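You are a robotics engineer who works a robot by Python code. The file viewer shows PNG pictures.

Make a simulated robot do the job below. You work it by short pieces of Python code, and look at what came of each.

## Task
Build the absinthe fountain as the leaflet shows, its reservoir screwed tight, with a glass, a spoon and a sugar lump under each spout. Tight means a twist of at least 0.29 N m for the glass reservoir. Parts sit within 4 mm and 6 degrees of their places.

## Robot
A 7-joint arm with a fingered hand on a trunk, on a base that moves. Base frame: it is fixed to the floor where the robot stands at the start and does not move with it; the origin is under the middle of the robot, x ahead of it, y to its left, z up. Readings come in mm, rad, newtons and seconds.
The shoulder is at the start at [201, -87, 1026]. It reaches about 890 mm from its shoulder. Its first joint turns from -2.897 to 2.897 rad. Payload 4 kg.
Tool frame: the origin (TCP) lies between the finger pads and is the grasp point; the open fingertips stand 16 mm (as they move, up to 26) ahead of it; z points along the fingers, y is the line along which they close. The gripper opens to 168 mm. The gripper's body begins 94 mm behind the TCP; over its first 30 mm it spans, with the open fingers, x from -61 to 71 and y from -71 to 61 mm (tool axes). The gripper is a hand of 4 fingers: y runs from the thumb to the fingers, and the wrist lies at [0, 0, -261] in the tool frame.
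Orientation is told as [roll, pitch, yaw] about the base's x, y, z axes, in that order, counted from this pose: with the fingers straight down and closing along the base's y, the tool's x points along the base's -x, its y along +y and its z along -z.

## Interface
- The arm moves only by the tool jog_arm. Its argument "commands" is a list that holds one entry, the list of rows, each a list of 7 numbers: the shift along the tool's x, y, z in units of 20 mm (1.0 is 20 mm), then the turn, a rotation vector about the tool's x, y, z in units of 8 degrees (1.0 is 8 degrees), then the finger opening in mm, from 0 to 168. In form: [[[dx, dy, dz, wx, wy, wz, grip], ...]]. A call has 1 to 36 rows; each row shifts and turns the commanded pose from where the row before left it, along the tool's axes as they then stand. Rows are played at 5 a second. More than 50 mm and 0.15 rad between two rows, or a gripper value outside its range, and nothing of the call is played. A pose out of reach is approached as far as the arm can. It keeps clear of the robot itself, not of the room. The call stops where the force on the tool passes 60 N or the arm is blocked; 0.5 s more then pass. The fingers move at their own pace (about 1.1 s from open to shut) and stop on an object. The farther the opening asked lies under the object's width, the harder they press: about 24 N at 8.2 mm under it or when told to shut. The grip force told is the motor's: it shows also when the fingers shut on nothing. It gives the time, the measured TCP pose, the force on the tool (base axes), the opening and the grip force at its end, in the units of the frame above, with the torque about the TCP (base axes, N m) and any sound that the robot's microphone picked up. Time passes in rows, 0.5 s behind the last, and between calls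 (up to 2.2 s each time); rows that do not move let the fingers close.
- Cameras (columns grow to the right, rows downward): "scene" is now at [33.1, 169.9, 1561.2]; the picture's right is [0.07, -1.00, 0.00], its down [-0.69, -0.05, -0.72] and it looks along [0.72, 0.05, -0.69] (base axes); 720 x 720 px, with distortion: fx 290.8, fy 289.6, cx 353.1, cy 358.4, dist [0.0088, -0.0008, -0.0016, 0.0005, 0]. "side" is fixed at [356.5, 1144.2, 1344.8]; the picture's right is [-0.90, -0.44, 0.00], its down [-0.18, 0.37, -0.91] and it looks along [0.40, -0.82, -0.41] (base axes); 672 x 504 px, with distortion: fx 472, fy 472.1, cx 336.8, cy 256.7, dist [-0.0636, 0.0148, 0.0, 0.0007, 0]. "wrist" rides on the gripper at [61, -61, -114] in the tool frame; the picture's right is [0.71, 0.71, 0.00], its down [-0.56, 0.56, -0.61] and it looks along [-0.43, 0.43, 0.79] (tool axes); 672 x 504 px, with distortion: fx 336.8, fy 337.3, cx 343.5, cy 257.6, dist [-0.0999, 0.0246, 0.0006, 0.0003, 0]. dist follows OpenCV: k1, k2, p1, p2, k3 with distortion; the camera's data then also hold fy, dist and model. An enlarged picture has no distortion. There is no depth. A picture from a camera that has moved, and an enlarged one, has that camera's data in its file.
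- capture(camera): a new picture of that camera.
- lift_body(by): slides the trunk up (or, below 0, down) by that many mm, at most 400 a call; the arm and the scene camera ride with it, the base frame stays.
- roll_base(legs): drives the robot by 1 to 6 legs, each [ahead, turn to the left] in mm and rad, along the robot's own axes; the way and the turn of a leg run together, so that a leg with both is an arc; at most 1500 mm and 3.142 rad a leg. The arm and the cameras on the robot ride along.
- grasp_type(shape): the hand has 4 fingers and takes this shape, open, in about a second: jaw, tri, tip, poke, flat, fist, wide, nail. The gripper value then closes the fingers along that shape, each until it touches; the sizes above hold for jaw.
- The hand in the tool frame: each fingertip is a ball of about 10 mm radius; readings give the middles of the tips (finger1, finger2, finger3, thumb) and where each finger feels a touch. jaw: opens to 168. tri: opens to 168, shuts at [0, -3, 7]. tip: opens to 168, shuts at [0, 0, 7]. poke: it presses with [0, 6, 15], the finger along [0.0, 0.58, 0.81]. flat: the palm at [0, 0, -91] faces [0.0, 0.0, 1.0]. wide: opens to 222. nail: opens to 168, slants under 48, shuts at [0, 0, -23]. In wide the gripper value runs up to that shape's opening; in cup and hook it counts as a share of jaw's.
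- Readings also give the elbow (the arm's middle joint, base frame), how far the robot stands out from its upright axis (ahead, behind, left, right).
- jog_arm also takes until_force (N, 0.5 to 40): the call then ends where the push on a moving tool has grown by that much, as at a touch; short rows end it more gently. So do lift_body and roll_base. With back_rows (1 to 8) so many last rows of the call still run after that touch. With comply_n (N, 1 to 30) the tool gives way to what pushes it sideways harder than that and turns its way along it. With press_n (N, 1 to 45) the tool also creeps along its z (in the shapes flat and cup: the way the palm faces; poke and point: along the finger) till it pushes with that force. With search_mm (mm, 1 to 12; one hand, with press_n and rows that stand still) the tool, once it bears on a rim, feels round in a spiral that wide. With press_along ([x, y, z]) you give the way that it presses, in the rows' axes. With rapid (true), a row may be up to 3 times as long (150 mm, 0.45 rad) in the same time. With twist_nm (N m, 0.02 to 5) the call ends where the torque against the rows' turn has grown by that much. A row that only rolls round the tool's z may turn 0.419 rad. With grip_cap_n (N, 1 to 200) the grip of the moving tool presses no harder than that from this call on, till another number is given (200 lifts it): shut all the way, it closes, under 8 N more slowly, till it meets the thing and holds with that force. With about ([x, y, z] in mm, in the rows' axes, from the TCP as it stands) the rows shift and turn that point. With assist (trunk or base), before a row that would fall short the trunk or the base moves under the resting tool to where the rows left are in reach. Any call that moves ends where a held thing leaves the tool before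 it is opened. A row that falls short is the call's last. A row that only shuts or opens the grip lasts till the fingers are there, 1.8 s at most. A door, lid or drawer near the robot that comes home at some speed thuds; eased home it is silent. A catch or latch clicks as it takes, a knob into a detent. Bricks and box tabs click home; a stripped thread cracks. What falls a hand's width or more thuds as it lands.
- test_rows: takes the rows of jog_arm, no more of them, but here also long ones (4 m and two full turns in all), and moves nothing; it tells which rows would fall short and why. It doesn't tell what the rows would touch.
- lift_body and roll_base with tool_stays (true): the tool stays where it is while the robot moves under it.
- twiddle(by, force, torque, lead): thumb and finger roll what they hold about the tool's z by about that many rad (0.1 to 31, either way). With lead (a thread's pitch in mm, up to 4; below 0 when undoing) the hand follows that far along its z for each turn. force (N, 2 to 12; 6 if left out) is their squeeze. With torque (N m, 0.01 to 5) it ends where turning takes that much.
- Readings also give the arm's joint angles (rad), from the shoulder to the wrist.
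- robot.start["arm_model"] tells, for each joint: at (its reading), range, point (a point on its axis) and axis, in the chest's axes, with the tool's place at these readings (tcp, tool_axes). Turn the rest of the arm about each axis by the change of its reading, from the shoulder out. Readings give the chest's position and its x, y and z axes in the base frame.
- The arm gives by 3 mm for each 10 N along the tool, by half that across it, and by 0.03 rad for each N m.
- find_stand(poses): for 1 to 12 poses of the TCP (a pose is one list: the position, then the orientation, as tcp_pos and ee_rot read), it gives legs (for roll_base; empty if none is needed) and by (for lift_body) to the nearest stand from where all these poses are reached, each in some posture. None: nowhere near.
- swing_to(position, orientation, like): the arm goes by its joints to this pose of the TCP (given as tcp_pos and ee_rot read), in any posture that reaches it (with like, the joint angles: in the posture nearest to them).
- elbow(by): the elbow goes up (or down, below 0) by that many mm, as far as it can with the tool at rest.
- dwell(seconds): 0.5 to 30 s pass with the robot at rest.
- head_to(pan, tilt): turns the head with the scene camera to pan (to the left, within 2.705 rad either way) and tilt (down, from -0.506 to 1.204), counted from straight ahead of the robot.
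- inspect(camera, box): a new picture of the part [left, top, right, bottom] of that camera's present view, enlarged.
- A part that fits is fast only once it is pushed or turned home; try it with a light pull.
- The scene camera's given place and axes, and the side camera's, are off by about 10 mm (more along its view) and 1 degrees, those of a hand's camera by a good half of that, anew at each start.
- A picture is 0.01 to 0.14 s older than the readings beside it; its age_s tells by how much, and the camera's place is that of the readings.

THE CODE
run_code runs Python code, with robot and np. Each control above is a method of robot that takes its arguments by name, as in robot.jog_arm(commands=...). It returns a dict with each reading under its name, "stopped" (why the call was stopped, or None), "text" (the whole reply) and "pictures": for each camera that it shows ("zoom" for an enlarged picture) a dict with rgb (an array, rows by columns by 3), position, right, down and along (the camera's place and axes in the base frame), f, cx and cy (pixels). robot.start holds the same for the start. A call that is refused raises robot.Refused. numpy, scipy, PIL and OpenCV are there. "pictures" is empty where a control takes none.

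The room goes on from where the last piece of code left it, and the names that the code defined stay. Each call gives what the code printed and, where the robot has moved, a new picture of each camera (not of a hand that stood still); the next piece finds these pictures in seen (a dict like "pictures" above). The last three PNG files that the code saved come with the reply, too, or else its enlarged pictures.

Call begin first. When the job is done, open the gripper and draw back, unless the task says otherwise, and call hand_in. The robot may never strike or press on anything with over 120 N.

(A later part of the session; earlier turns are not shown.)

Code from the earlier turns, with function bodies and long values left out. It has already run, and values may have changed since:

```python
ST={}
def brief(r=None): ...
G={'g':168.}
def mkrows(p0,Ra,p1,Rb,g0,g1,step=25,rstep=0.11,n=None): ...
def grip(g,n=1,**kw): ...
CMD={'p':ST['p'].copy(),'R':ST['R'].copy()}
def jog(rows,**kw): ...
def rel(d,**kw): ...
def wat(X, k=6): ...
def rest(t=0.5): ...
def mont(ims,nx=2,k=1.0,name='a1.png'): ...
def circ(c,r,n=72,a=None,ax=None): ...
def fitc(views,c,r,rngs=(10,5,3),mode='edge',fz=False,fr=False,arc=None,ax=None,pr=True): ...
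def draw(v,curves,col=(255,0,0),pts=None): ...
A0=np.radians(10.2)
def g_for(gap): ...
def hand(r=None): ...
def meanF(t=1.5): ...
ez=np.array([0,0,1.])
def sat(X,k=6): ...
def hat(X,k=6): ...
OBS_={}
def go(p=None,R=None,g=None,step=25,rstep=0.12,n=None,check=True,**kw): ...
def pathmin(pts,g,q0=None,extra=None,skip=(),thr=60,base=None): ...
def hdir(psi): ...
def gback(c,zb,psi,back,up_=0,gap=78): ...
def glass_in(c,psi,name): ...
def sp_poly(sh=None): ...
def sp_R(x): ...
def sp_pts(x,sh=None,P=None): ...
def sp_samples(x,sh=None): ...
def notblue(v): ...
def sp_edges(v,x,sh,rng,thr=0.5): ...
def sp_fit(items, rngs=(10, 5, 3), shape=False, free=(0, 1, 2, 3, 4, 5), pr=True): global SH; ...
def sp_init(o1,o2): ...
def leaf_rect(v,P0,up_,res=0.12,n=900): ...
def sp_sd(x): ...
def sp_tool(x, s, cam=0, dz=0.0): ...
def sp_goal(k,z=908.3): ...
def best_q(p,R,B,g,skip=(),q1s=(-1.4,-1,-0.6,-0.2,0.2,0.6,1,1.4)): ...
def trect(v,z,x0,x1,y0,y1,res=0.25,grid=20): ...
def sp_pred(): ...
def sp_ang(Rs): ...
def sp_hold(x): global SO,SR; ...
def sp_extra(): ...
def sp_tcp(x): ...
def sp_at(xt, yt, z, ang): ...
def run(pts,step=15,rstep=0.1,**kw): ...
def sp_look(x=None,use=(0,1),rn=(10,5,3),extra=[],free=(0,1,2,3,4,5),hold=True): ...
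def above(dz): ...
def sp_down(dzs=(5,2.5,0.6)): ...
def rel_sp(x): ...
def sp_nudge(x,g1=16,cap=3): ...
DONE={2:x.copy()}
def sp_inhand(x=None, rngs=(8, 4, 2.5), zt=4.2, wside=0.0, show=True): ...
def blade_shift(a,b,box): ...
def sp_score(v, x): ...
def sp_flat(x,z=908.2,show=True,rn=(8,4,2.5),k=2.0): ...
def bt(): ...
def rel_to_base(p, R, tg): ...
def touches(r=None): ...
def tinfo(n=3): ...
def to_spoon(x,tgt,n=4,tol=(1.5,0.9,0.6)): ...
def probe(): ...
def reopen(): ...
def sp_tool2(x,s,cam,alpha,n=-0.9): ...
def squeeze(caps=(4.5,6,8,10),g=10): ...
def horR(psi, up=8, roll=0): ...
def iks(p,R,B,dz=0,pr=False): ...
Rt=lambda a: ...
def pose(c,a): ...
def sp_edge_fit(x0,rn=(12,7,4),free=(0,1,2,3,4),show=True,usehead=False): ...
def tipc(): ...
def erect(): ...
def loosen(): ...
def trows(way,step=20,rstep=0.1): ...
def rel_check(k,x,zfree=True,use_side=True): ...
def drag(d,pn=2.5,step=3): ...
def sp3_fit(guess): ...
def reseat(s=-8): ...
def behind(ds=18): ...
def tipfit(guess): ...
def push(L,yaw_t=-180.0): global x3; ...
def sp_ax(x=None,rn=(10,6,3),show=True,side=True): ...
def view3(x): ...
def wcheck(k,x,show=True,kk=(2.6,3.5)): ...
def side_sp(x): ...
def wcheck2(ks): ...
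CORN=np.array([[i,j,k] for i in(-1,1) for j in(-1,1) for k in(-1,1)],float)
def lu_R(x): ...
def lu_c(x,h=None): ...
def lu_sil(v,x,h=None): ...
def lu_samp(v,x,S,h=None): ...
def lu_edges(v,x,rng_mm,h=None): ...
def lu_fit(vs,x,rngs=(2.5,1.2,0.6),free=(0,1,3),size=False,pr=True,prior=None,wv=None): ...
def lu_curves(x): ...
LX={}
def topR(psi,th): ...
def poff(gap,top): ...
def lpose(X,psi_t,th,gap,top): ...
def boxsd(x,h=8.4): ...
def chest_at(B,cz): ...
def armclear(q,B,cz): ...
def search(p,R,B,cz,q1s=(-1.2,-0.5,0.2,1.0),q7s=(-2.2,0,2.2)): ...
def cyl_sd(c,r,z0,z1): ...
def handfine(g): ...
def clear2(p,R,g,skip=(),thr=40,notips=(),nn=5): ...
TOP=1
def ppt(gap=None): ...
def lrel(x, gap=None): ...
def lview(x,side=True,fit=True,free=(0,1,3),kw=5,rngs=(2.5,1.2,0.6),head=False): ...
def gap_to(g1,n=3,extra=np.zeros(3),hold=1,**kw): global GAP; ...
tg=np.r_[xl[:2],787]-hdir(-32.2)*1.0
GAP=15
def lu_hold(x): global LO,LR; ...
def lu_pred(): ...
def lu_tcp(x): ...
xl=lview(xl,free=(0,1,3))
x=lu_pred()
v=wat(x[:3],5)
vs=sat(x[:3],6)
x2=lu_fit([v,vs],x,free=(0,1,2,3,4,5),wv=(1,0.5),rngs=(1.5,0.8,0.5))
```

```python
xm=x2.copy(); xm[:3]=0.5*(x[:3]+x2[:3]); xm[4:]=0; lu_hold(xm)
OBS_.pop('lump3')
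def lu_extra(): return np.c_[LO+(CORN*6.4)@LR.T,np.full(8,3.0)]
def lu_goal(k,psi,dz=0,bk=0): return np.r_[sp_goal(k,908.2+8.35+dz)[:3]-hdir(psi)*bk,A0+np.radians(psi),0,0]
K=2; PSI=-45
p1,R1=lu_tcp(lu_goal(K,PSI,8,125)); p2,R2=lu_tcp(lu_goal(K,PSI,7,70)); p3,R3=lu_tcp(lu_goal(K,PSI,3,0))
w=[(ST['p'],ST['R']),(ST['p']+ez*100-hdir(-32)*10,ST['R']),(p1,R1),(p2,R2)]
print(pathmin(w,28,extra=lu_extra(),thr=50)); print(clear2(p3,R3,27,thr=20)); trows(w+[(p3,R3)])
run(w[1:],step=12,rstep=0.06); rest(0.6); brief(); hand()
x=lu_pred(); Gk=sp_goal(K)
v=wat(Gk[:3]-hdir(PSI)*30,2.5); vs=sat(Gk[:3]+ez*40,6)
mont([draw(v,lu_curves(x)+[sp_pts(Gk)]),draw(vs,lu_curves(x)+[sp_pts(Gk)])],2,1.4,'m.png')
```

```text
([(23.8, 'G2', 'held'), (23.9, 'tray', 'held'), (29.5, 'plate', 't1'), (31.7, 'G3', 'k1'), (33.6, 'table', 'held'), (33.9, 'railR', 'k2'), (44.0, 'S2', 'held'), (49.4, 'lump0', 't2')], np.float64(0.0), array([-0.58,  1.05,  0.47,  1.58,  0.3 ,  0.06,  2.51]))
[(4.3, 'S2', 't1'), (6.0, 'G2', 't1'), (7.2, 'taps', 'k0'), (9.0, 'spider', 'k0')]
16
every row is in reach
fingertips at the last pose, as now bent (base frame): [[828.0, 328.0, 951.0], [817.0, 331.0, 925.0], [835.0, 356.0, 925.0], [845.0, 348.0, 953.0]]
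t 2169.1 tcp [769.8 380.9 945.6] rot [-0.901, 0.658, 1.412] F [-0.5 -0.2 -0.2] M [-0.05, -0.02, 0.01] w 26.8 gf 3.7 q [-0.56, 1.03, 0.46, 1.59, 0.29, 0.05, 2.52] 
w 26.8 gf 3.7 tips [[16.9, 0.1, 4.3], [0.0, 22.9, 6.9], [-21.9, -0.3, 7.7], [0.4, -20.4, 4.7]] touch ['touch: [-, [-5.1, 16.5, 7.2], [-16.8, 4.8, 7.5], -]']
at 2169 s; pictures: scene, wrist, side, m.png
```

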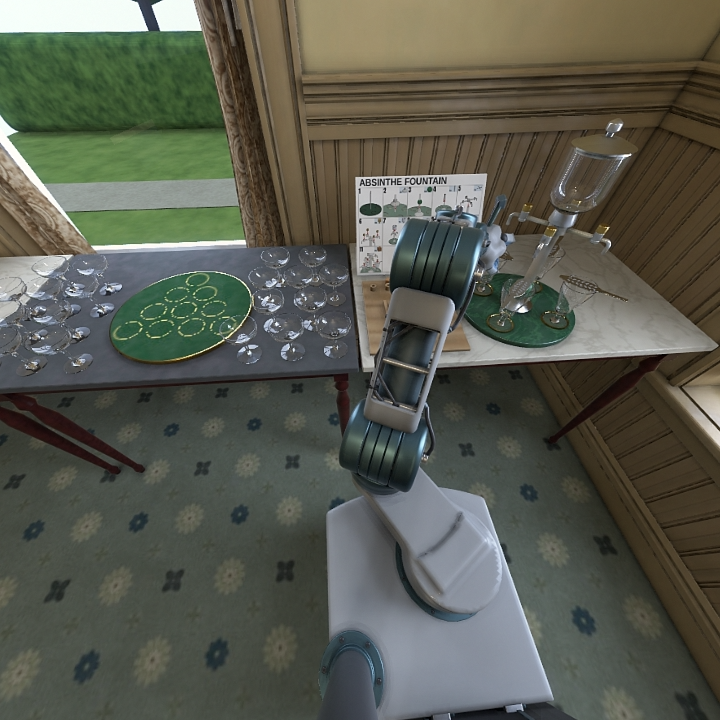

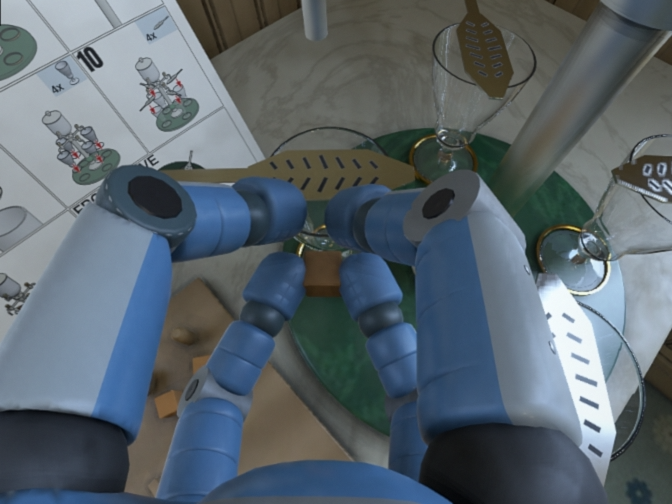

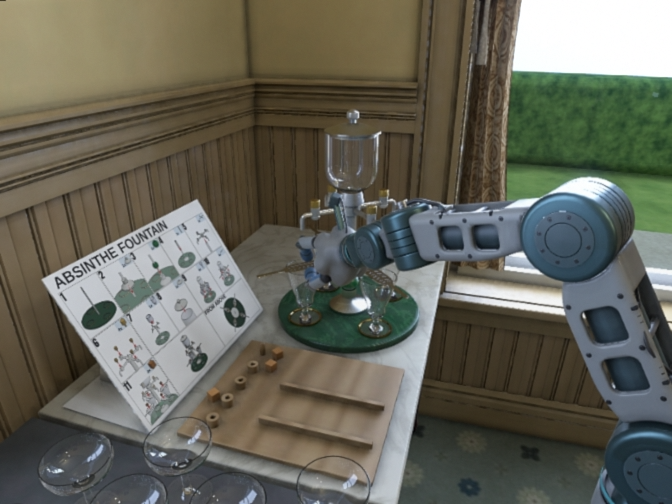

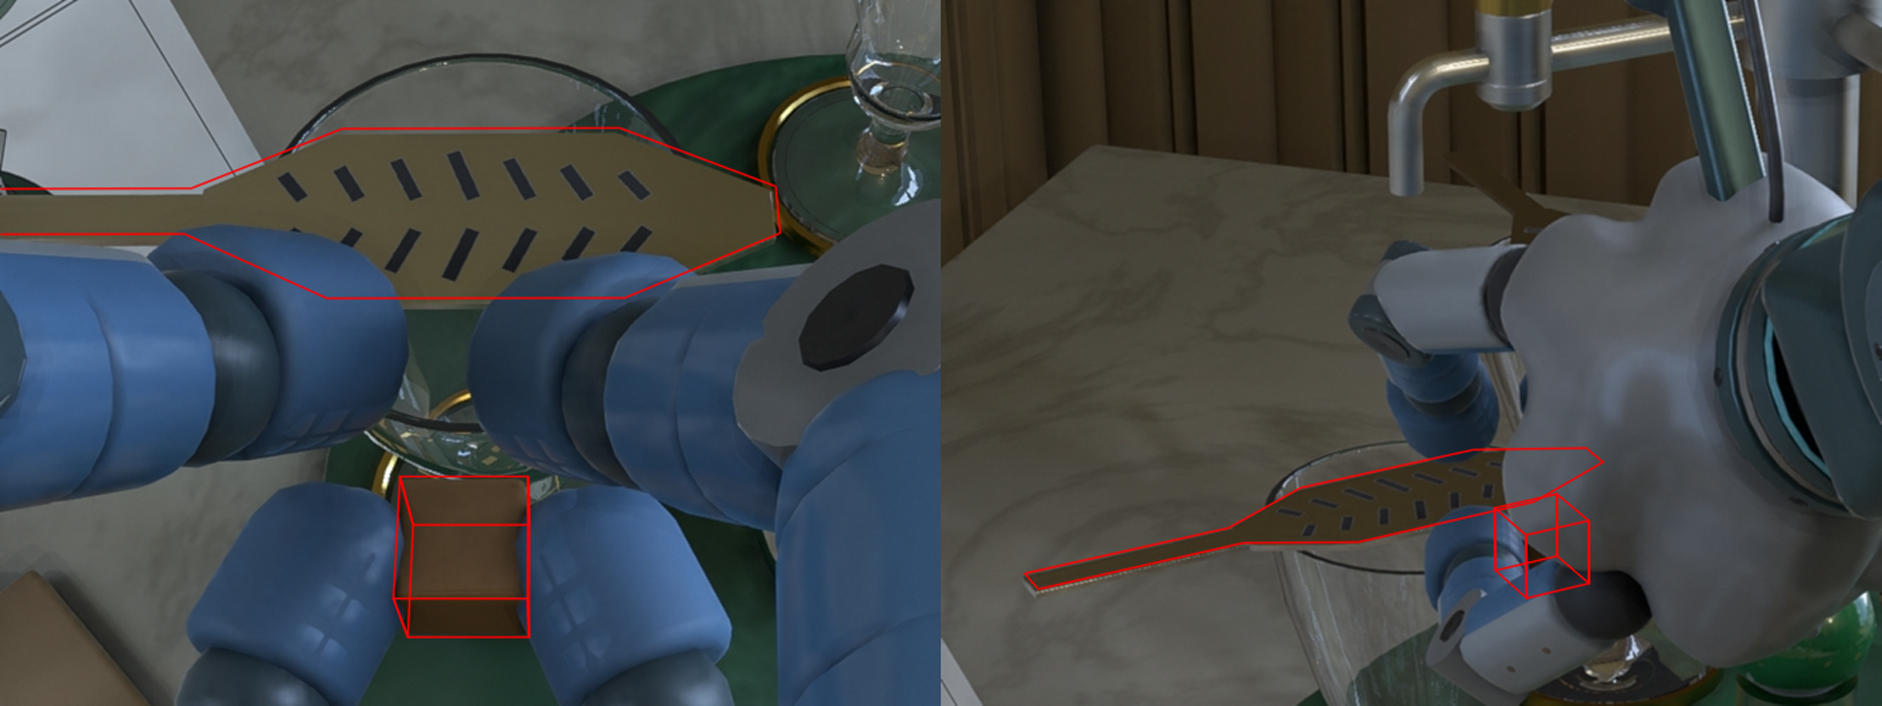

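```python
xs=sp_fit([([v],np.r_[Gk[:2],908.2,Gk[3:]])],(10,5,2.5),free=(0,1,3),pr=False)[0]; print('spoon',(sp_R(Gk).T@(xs[:3]-Gk[:3])).round(1),np.degrees(xs[3]-Gk[3]))
def lu_err(k=None): 
    x=lu_pred(); g_=lu_goal(K,PSI); e=x[:3]-g_[:3]; return np.r_[e@hdir(PSI),e@hdir(PSI+90),e[2],np.degrees(x[3:]-g_[3:])].round(1)
p_,R_=lu_tcp(lu_goal(K,PSI,4,50)); go(p_,R_,step=4); rest(0.5); print(lu_err())
e=lu_err(); rel(hdir(PSI)*(-18-e[0])-hdir(PSI+90)*e[1]*0.6+ez*(3.5-e[2])*0.6,step=3,check=False,until_force=3); rest(0.5); print(lu_err(),touches(),ST['force'])
def look3(k,wz_=3.0):
    x=lu_pred(); Gk=sp_goal(k); v=wat(Gk[:3]+ez*8,wz_); vs=sat(Gk[:3]+ez*55,6); vh=hat(Gk[:3]+ez*50,6)
    cv_=lu_curves(x)+[sp_pts(Gk)]
    mont([draw(v,cv_),draw(vs,cv_),draw(vh,cv_)[100:604,24:]],2,1.4,'m.png'); return v,vs,vh
_=look3(K)
```

```text
spoon [ 0.6  1.1 -0.1] 0.17087691888019757
[-49.3   0.8   4.7   0.1  -0.2   0.2]
[-18.3  -0.5   3.3   0.1  -0.2   0.2] [None, [-5.0, 16.7, 7.2], [-16.7, 4.4, 7.8], None] [-1.3, 0.4, 0.2]
at 2174 s; pictures: scene, wrist, side, m.png
```

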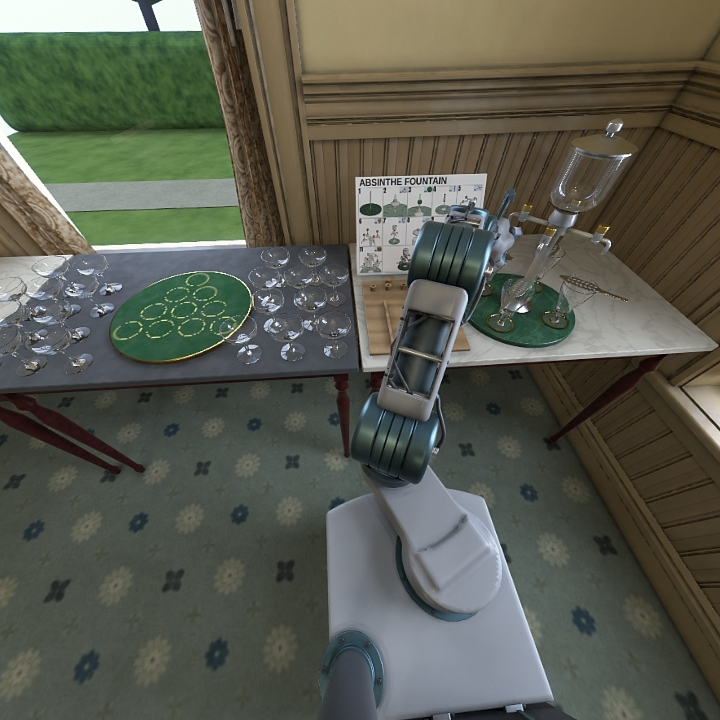

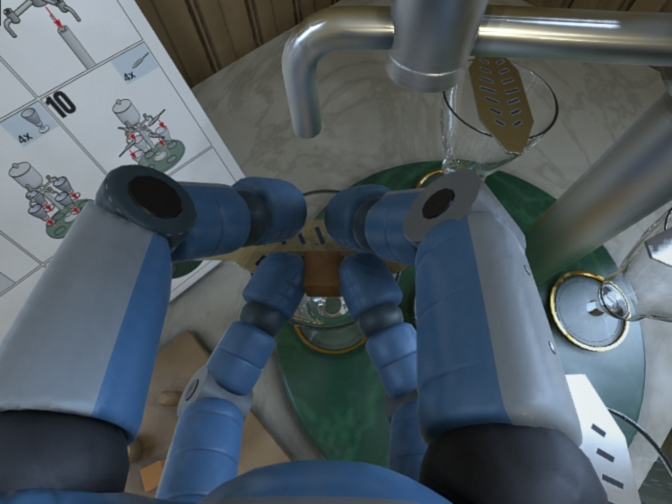

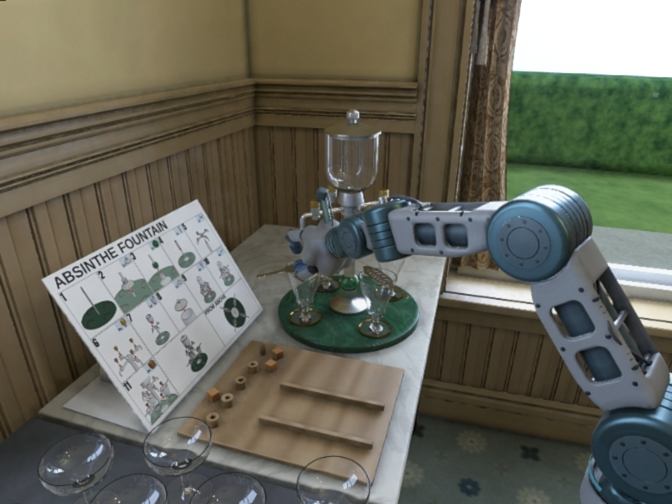

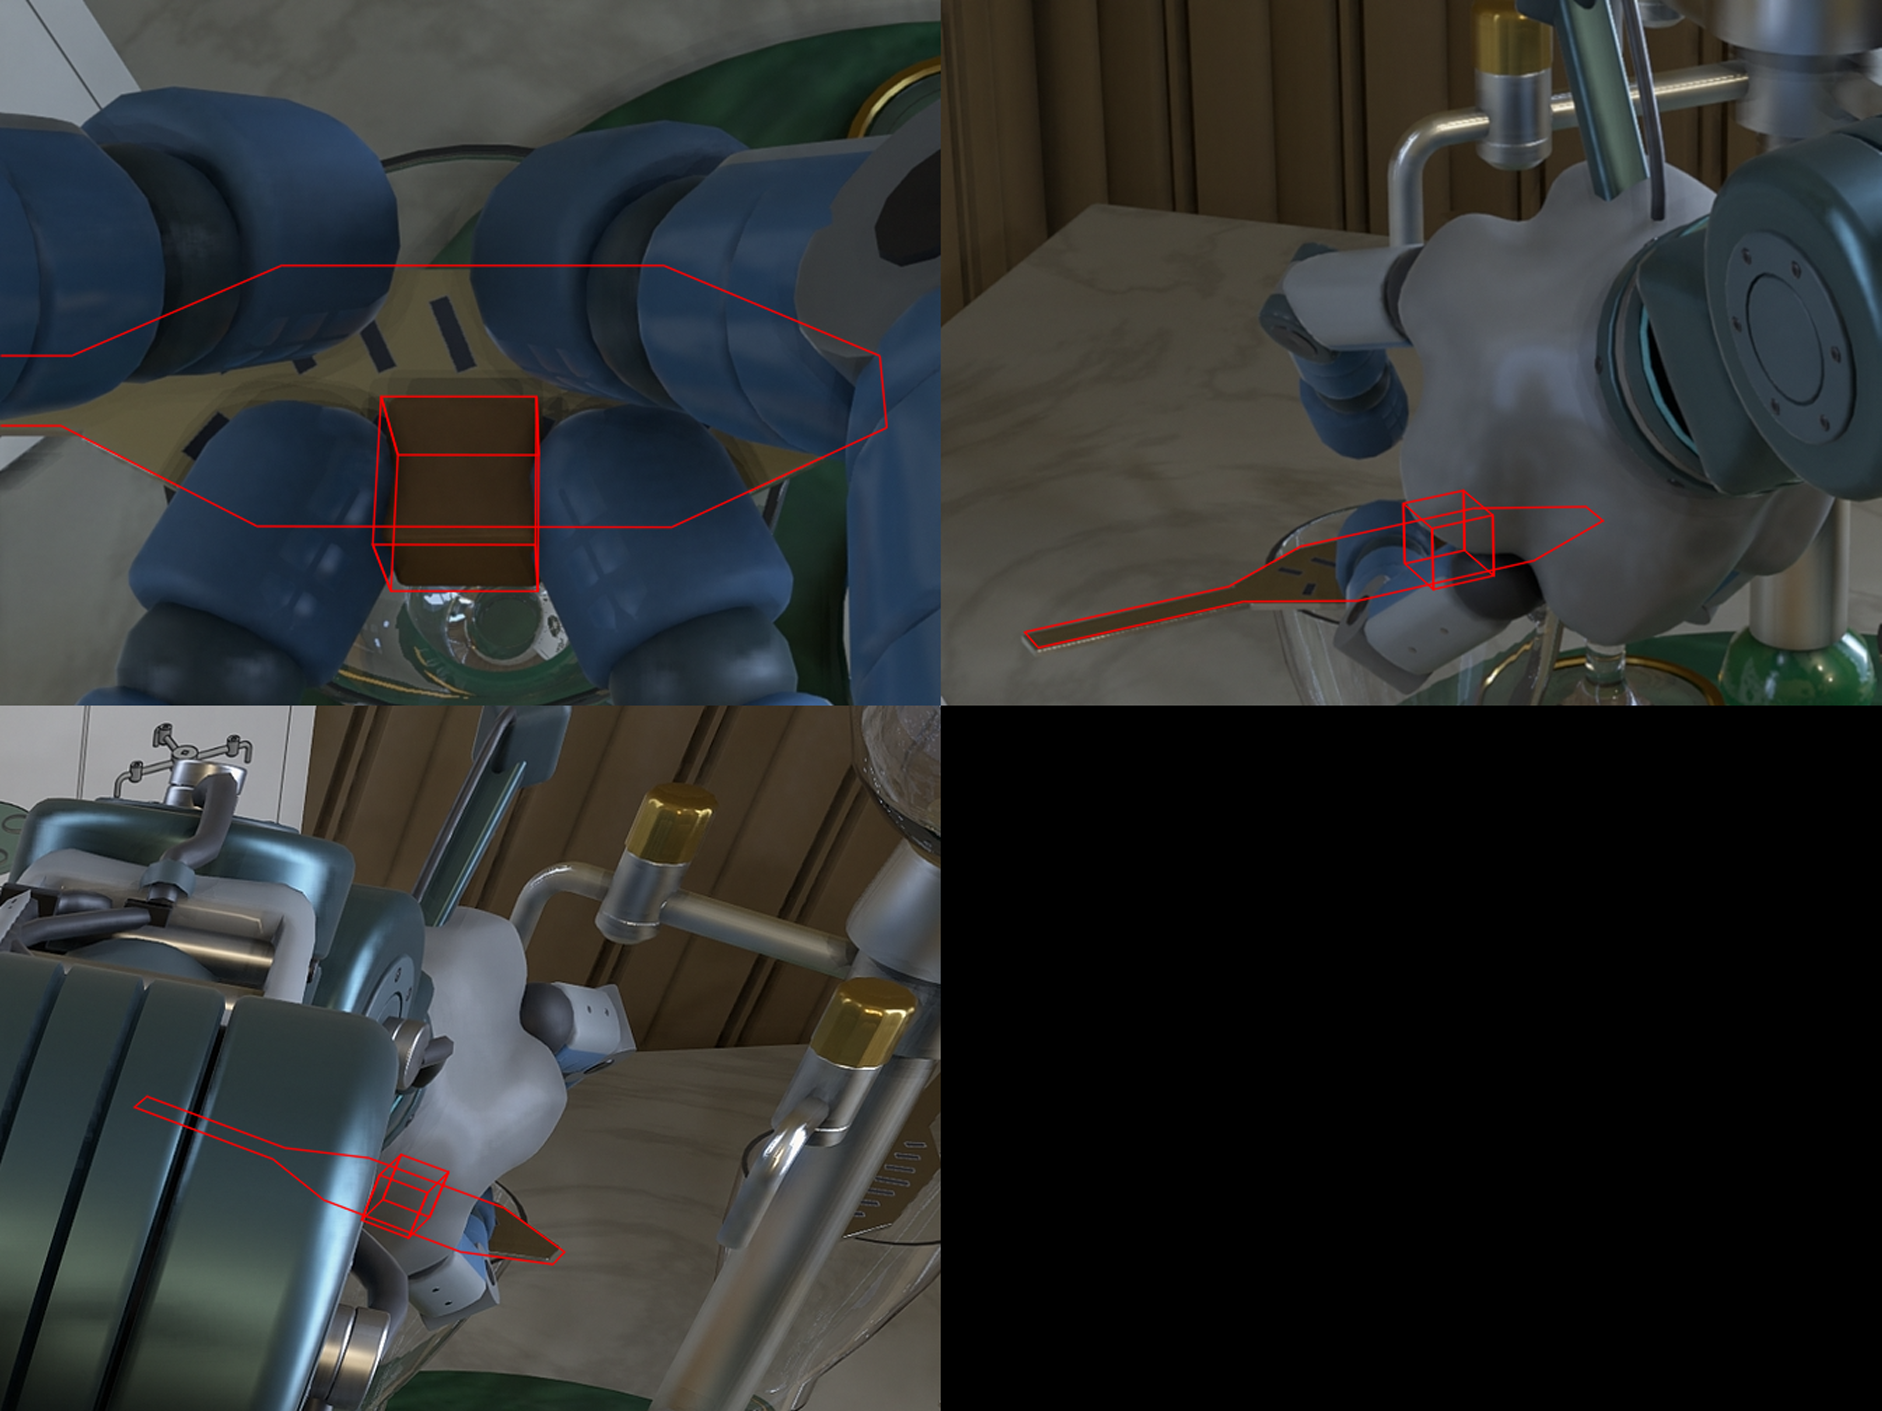

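```python
def lu_to(a,l,z,gain=0.7,step=2,uf=3):
    e=lu_err(); d=np.array([a,l,z])-e[:3]; d=np.where(np.abs(d)>4,d,d*gain)
    r=rel(hdir(PSI)*d[0]+hdir(PSI+90)*d[1]+ez*d[2],step=step,check=False,until_force=uf); F,M=meanF(0.5); print(lu_err(),'F',F,[t is not None for t in touches()]); return r
r=lu_to(-0.6,0.3,3.0)
if not r['stopped']: r=lu_to(-0.6,0.3,1.2,step=1)
_=look3(K)
```

```text
[ 0.2 -0.5  3.6  0.1 -0.2  0.2] F [-0.3  0.2  0.5] [False, True, True, False]
[-0.6  0.5  2.7  0.1 -0.2  0.2] F [-0.5  0.8 -0.7] [False, True, True, False]
at 2178 s; pictures: scene, wrist, side, m.png
```

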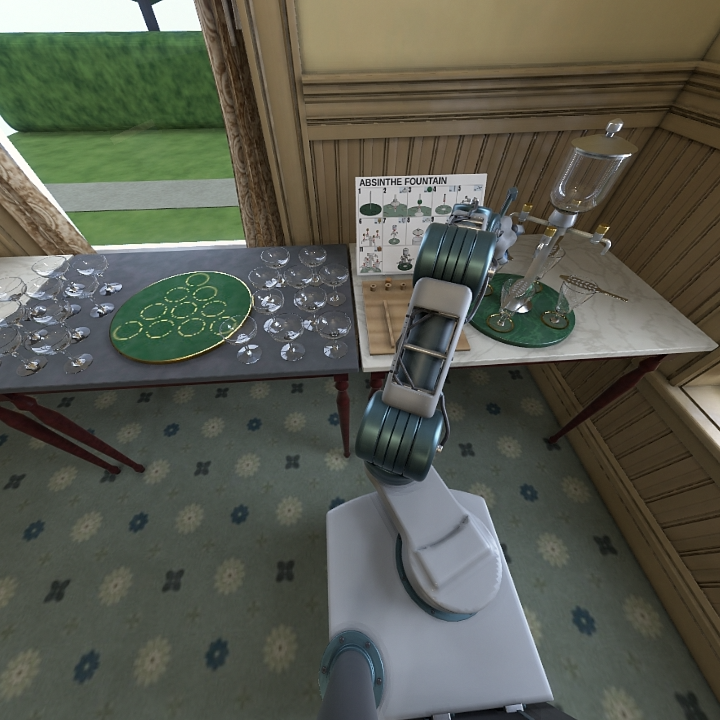

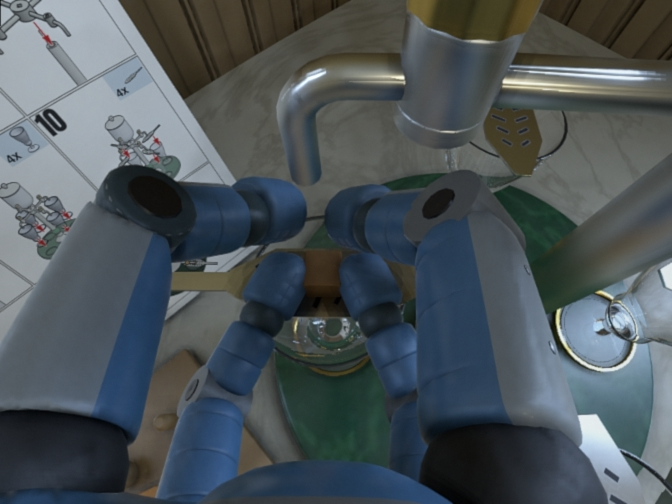

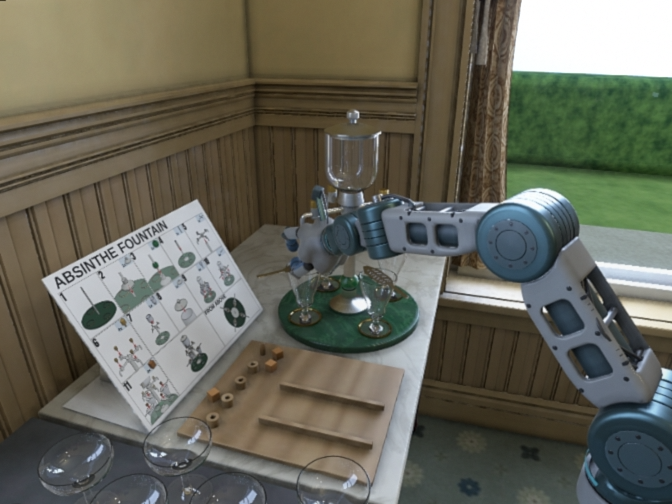

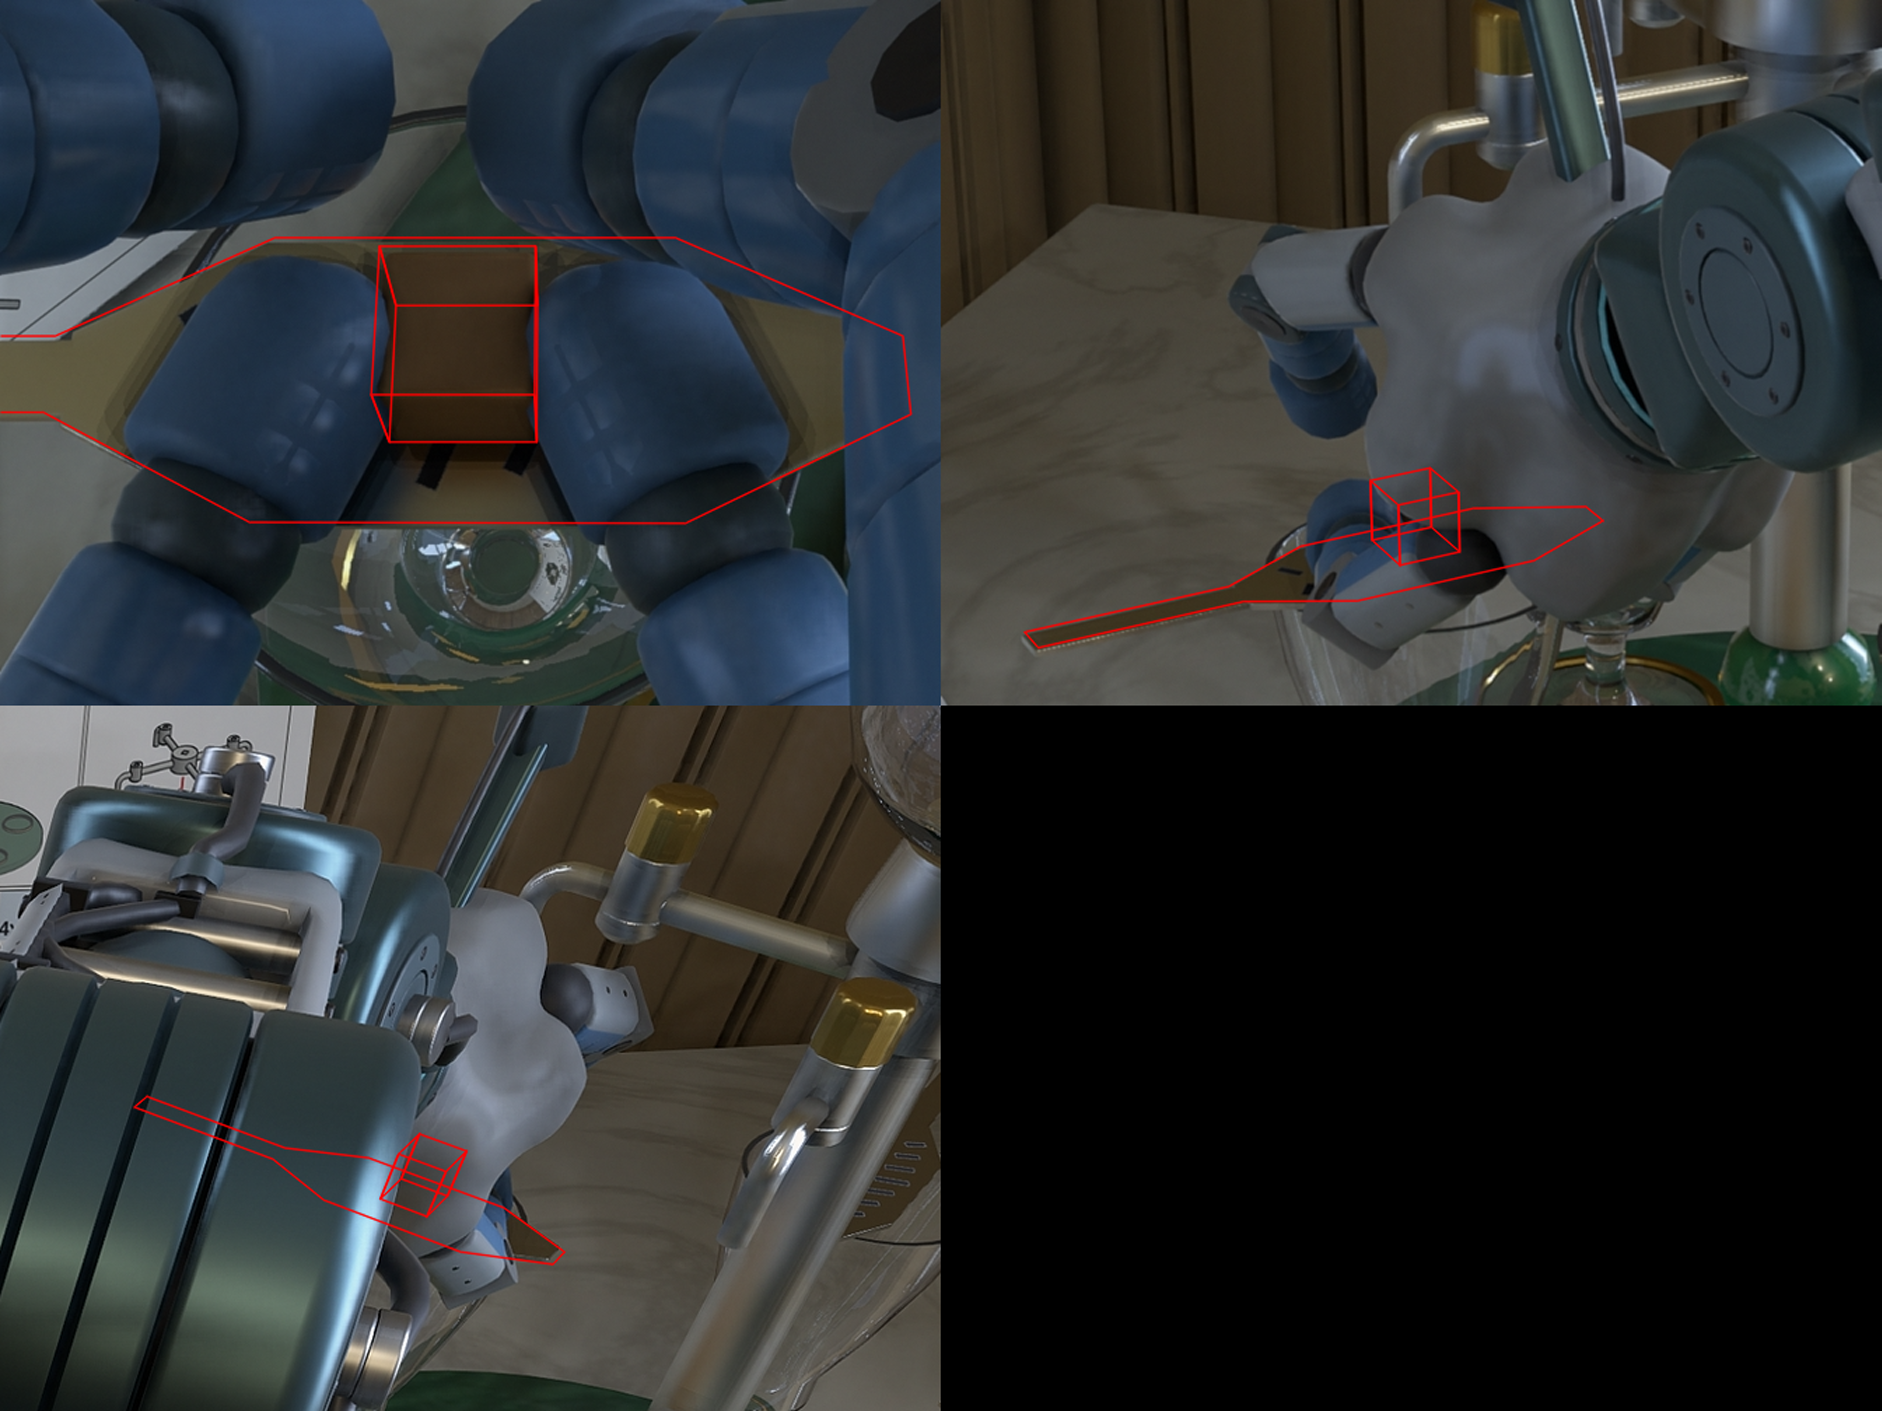

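```python
r=lu_to(-0.3,0.3,0.8,gain=0.85,step=1)
if lu_err()[2]>1.6 and not r['stopped']: r=lu_to(-0.3,0.3,0.8,gain=0.7,step=1)
xb=lu_pred()
grip(G['g'],3,grip_cap_n=1.5); hand()
GAP=15; G['g']=g_for(15); gap_to(17.5,2,hold=2); hand(); gap_to(20,2,hold=2); hand(); print(ppt()[2],ST['force'])
v=wat(xb[:3],4); xr=xb.copy(); xr[2]=916.55; xr[4:]=0; xr=lu_fit([v],xr); e=xr[:3]-lu_goal(K,PSI)[:3]; print('rest',e@hdir(PSI),e@hdir(PSI+90),np.degrees(xr[3]-A0)-PSI)
mont([draw(v,lu_curves(xr)+[sp_pts(sp_goal(K))])],1,1.4,'m.png')
```

```text
[ 0.3  0.9 -0.5  0.1 -0.2  0.1] F [ 0.2 -0.2 -0.2] [False, True, True, False]
w 27.5 gf 1.6 tips [[19.4, 0.1, 5.0], [-0.1, 23.7, 7.1], [-22.7, -1.2, 6.5], [-0.5, -23.6, 6.5]] touch ['touch: [-, [-5.1, 18.2, 6.6], [-16.7, 4.9, 6.4], -]']
w 33.1 gf 0.0 tips [[24.4, 0.0, 6.7], [-0.1, 25.7, 6.8], [-25.8, 0.3, 6.8], [0.0, -26.2, 5.6]] touch []
w 36.5 gf 0.1 tips [[27.6, 0.0, 7.6], [1.0, 28.7, 6.9], [-26.6, 0.0, 7.0], [-0.7, -27.8, 5.9]] touch []
920.362949365606 [-0.1, 0.5, -0.4]
lump tab [ 80.82  82.99 916.55] ang [-44.4   0.    0. ] h 8.45 n [43] med 0.39
rest -1.5365463533906674 0.8324341845346684 0.6257473834510208
at 2183 s; pictures: scene, wrist, side, m.png
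```

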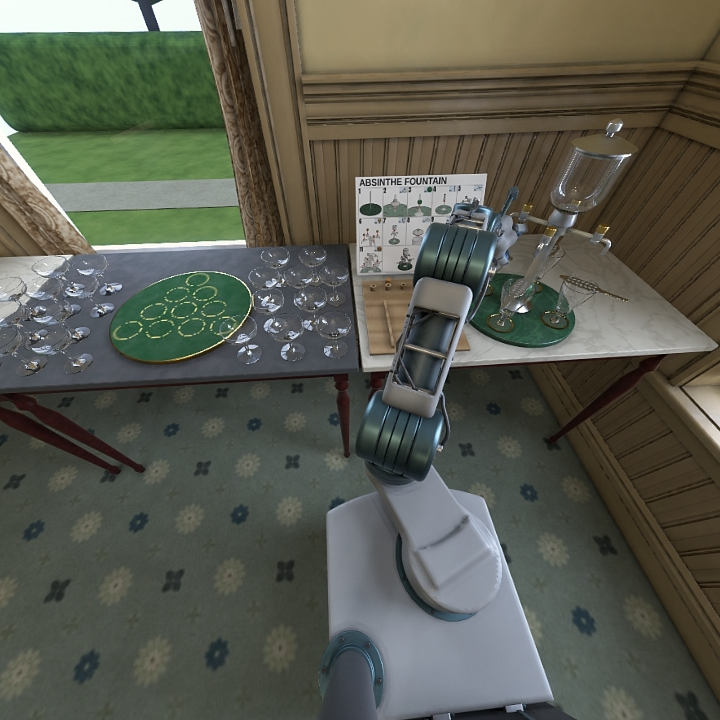

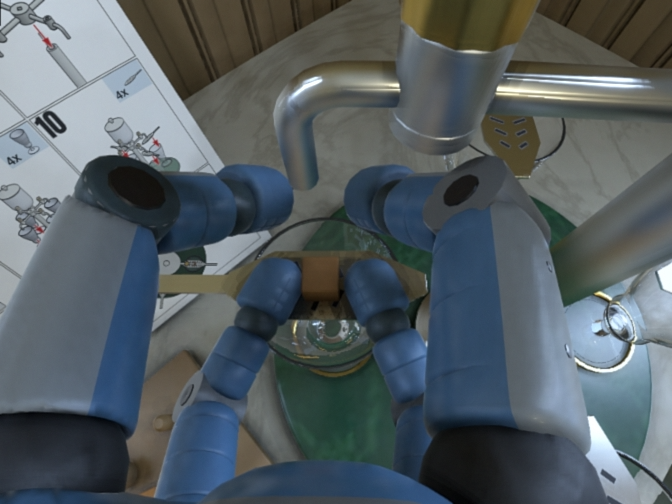

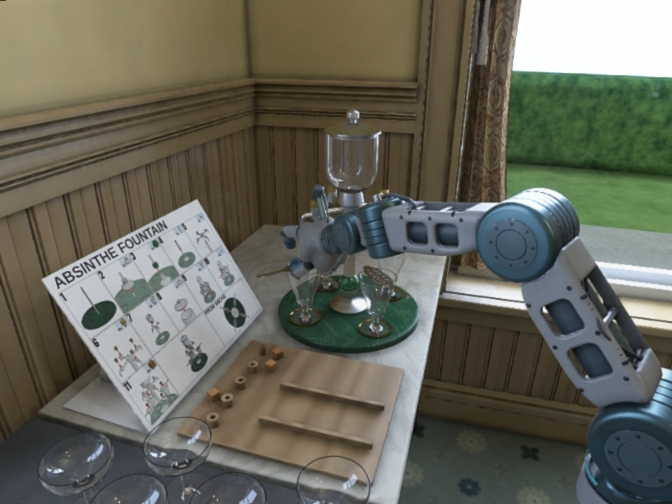

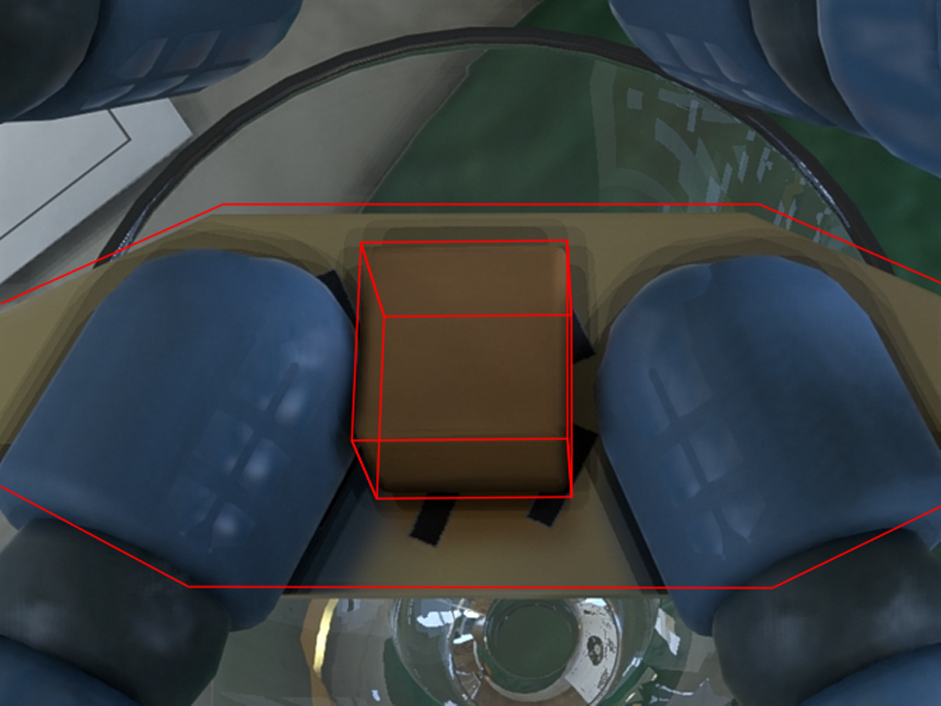

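```python
rel(-hdir(PSI+90)*0.7+ez*1.2,step=1,check=False)
rel(-hdir(PSI)*16+ez*1.5,step=2,check=False,until_force=3); print(touches(),ST['force'])
rel(-hdir(PSI)*30+ez*6,step=4,check=False); gap_to(45,3,extra=-hdir(PSI)*8+ez*3); rest(0.6)
LD={}
def lu_check(k,psi,x0=None,kk=2.6,show=True):
    Gk=sp_goal(k); Rk=sp_R(Gk).T; v=wat(Gk[:3]+sp_R(Gk)@[8,0,4],kk); v2=wat(Gk[:3]+ez*8,6)
    xs=sp_fit([([v],np.r_[DONE[k][:2],908.2,DONE[k][3],0,0])],(10,5,2.5),free=(0,1,3),pr=False)[0]
    rm=fitc([v],np.r_[Gk[:2],906.3],38.8,rngs=(10,6,3),mode='dark',fz=True,fr=True,pr=False)
    xl=lu_fit([v2],lu_goal(k,psi) if x0 is None else x0,rngs=(3,1.5,0.7),pr=False)
    print(k,'spoon',(Rk@(xs[:3]-Gk[:3]))[:2].round(1),'yaw %.1f'%np.degrees(xs[3]-Gk[3]),'rim',(Rk@(rm[:3]-Gk[:3]))[:2].round(1),'lump',(Rk@(xl[:3]-Gk[:3]))[:2].round(1),'yaw %.1f'%((np.degrees(xl[3]-Gk[3])+45)%90-45))
    if show: mont([draw(v,[sp_pts(xs),circ(rm[:3],38.8)]),draw(v2,lu_curves(xl))],2,1.4,'m.png')
    return xl
LD[2]=lu_check(2,PSI,xr); OBS_['L2']=boxsd(LD[2].copy())
```

```text
[None, None, None, None] [-0.7, -0.2, -0.2]
2 spoon [0.7 1.9] yaw 0.4 rim [-0.6  2.1] lump [-0.1  2.5] yaw -0.1
at 2189 s; pictures: scene, wrist, side, m.png
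```

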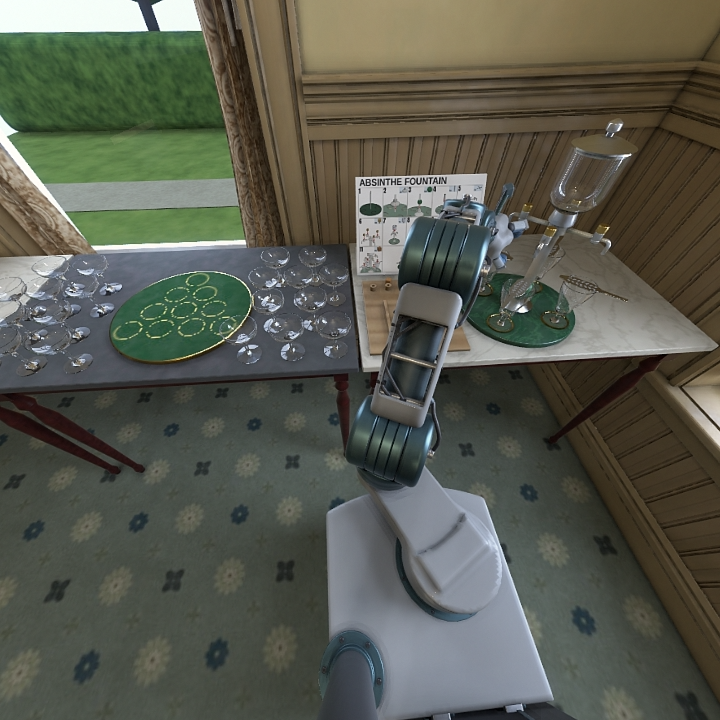

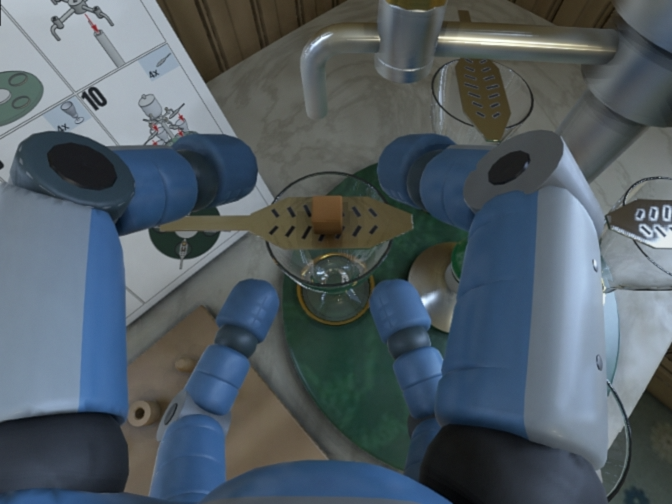

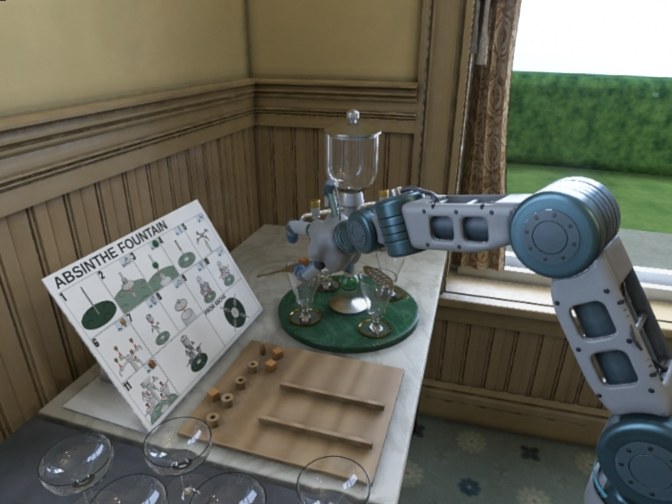

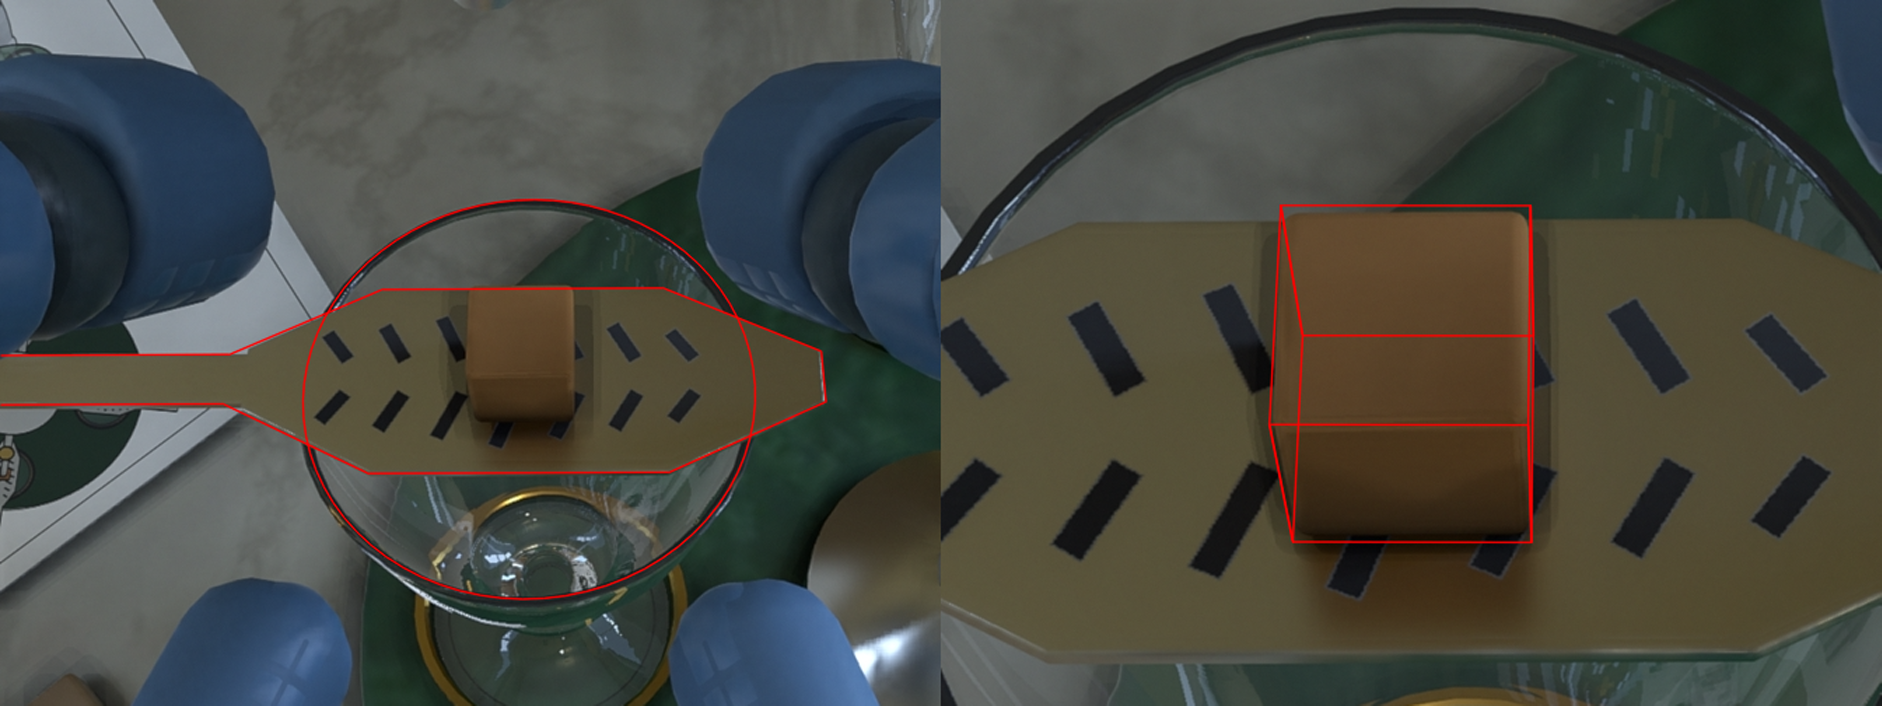

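```python
for th in (46,50,54):
    p,R=lpose(np.r_[LX[1][:2],782.5],-18.6,th,21,1); p2,_=lpose(np.r_[LX[1][:2],782.5],-18.6,th,14,1)
    print(th,'pick1 open',clear2(p,R,g_for(21),skip=('lump1',),notips=('tray',),thr=12),'shut',clear2(p2,R,g_for(14)-5,skip=('lump1',),notips=('tray',),thr=12))
    p,R=lpose(sp_goal(3,920.7)[:3],-45,th,20,1); print('    place3',clear2(p,R,g_for(20),thr=35))
    print('   ',search(p,R,np.array(ST['robot x, y, heading']),ST['chest position'][2],q1s=(-1,-0.5),q7s=(2.2,)))
for th in (58,61):
  for bk in (1,3):
    p,R=lpose(np.r_[LX[0][:2],782.7]-hdir(-33.1)*bk,-33.1,th,21,1); p2,_=lpose(np.r_[LX[0][:2],782.7]-hdir(-33.1)*bk,-33.1,th,15,1)
    print(th,bk,'pick0 open',clear2(p,R,g_for(21),skip=('lump1','lump0'),notips=('tray',),thr=12),'shut',clear2(p2,R,g_for(15),skip=('lump1','lump0'),notips=('tray',),thr=12),clear2(p2,R,19,skip=('lump1','lump0'),notips=('tray',),thr=12))
```

```text
46 pick1 open [(0.9, 'lump0', 't1'), (4.0, 'hold0', 't2'), (6.1, 'railR', 'k2'), (8.1, 'peg', 't0'), (11.2, 'table', 't1')] shut [(3.8, 'hold0', 't2'), (4.0, 'lump0', 't1'), (5.7, 'railR', 'k2')]
    place3 [(1.5, 'S3', 't1'), (3.4, 'G3', 't1'), (19.2, 'spider', 'k3'), (20.4, 'taps', 'k0'), (27.9, 'kk2', 'cam')]
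    (110, 0.56, (200, ''), [-1.0, 1.8, 0.65, 1.11, 0.0, 0.58, 2.36])
50 pick1 open [(0.9, 'lump0', 't1'), (3.1, 'railR', 'k2'), (4.0, 'hold0', 't2'), (10.7, 'tray', 'k1'), (10.8, 'peg', 't0')] shut [(2.6, 'railR', 'k2'), (3.9, 'hold0', 't2'), (4.0, 'lump0', 't1'), (10.9, 'tray', 'k1')]
    place3 [(1.5, 'S3', 't1'), (3.4, 'G3', 't1'), (20.0, 'spider', 'k3'), (21.2, 'taps', 'k0')]
    (110, 0.56, (200, ''), [-1.0, 1.8, 0.59, 1.25, 0.0, 0.43, 2.36])
54 pick1 open [(0.2, 'railR', 'k2'), (0.9, 'lump0', 't1'), (4.0, 'hold0', 't2'), (7.5, 'tray', 'k1'), (11.2, 'table', 't1')] shut [(-0.4, 'railR', 'k2'), (4.0, 'hold0', 't2'), (4.1, 'lump0', 't1'), (7.8, 'tray', 'k1')]
    place3 [(1.5, 'S3', 't1'), (3.4, 'G3', 't1'), (20.8, 'spider', 'k3'), (21.0, 'taps', 'f0')]
    (110, 0.56, (200, ''), [-1.0, 1.8, 0.55, 1.37, 0.0, 0.28, 2.36])
58 1 pick0 open [(4.4, 'tray', 'k1'), (5.8, 'peg', 't3'), (11.4, 'table', 't1')] shut [(1.7, 'peg', 't3'), (3.7, 'tray', 'k1'), (11.4, 'table', 't1')] [(0.6, 'peg', 't3'), (6.3, 'tray', 'k1')]
58 3 pick0 open [(4.4, 'tray', 'k1'), (6.2, 'peg', 't3'), (11.4, 'table', 't1'), (11.8, 'railR', 'k2')] shut [(2.8, 'peg', 't3'), (3.7, 'tray', 'k1'), (11.3, 'railR', 'k2'), (11.4, 'table', 't1')] [(2.0, 'peg', 't3'), (6.3, 'tray', 'k1')]
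61 1 pick0 open [(2.0, 'tray', 'k1'), (7.2, 'peg', 't3'), (10.2, 'railR', 'k2'), (11.4, 'table', 't1')] shut [(1.3, 'tray', 'k1'), (3.3, 'peg', 't3'), (9.6, 'railR', 'k2'), (11.0, 'table', 'k1')] [(2.1, 'peg', 't3'), (4.0, 'tray', 'k1')]
61 3 pick0 open [(2.0, 'tray', 'k1'), (7.8, 'peg', 't3'), (9.0, 'railR', 'k2'), (11.4, 'table', 't1')] shut [(1.3, 'tray', 'k1'), (4.4, 'peg', 't3'), (8.5, 'railR', 'k2'), (11.0, 'table', 'k1')] [(3.5, 'peg', 't3'), (4.0, 'tray', 'k1'), (11.4, 'railR', 'k2')]
at 2189 s; pictures: none, as the robot has not moved
```

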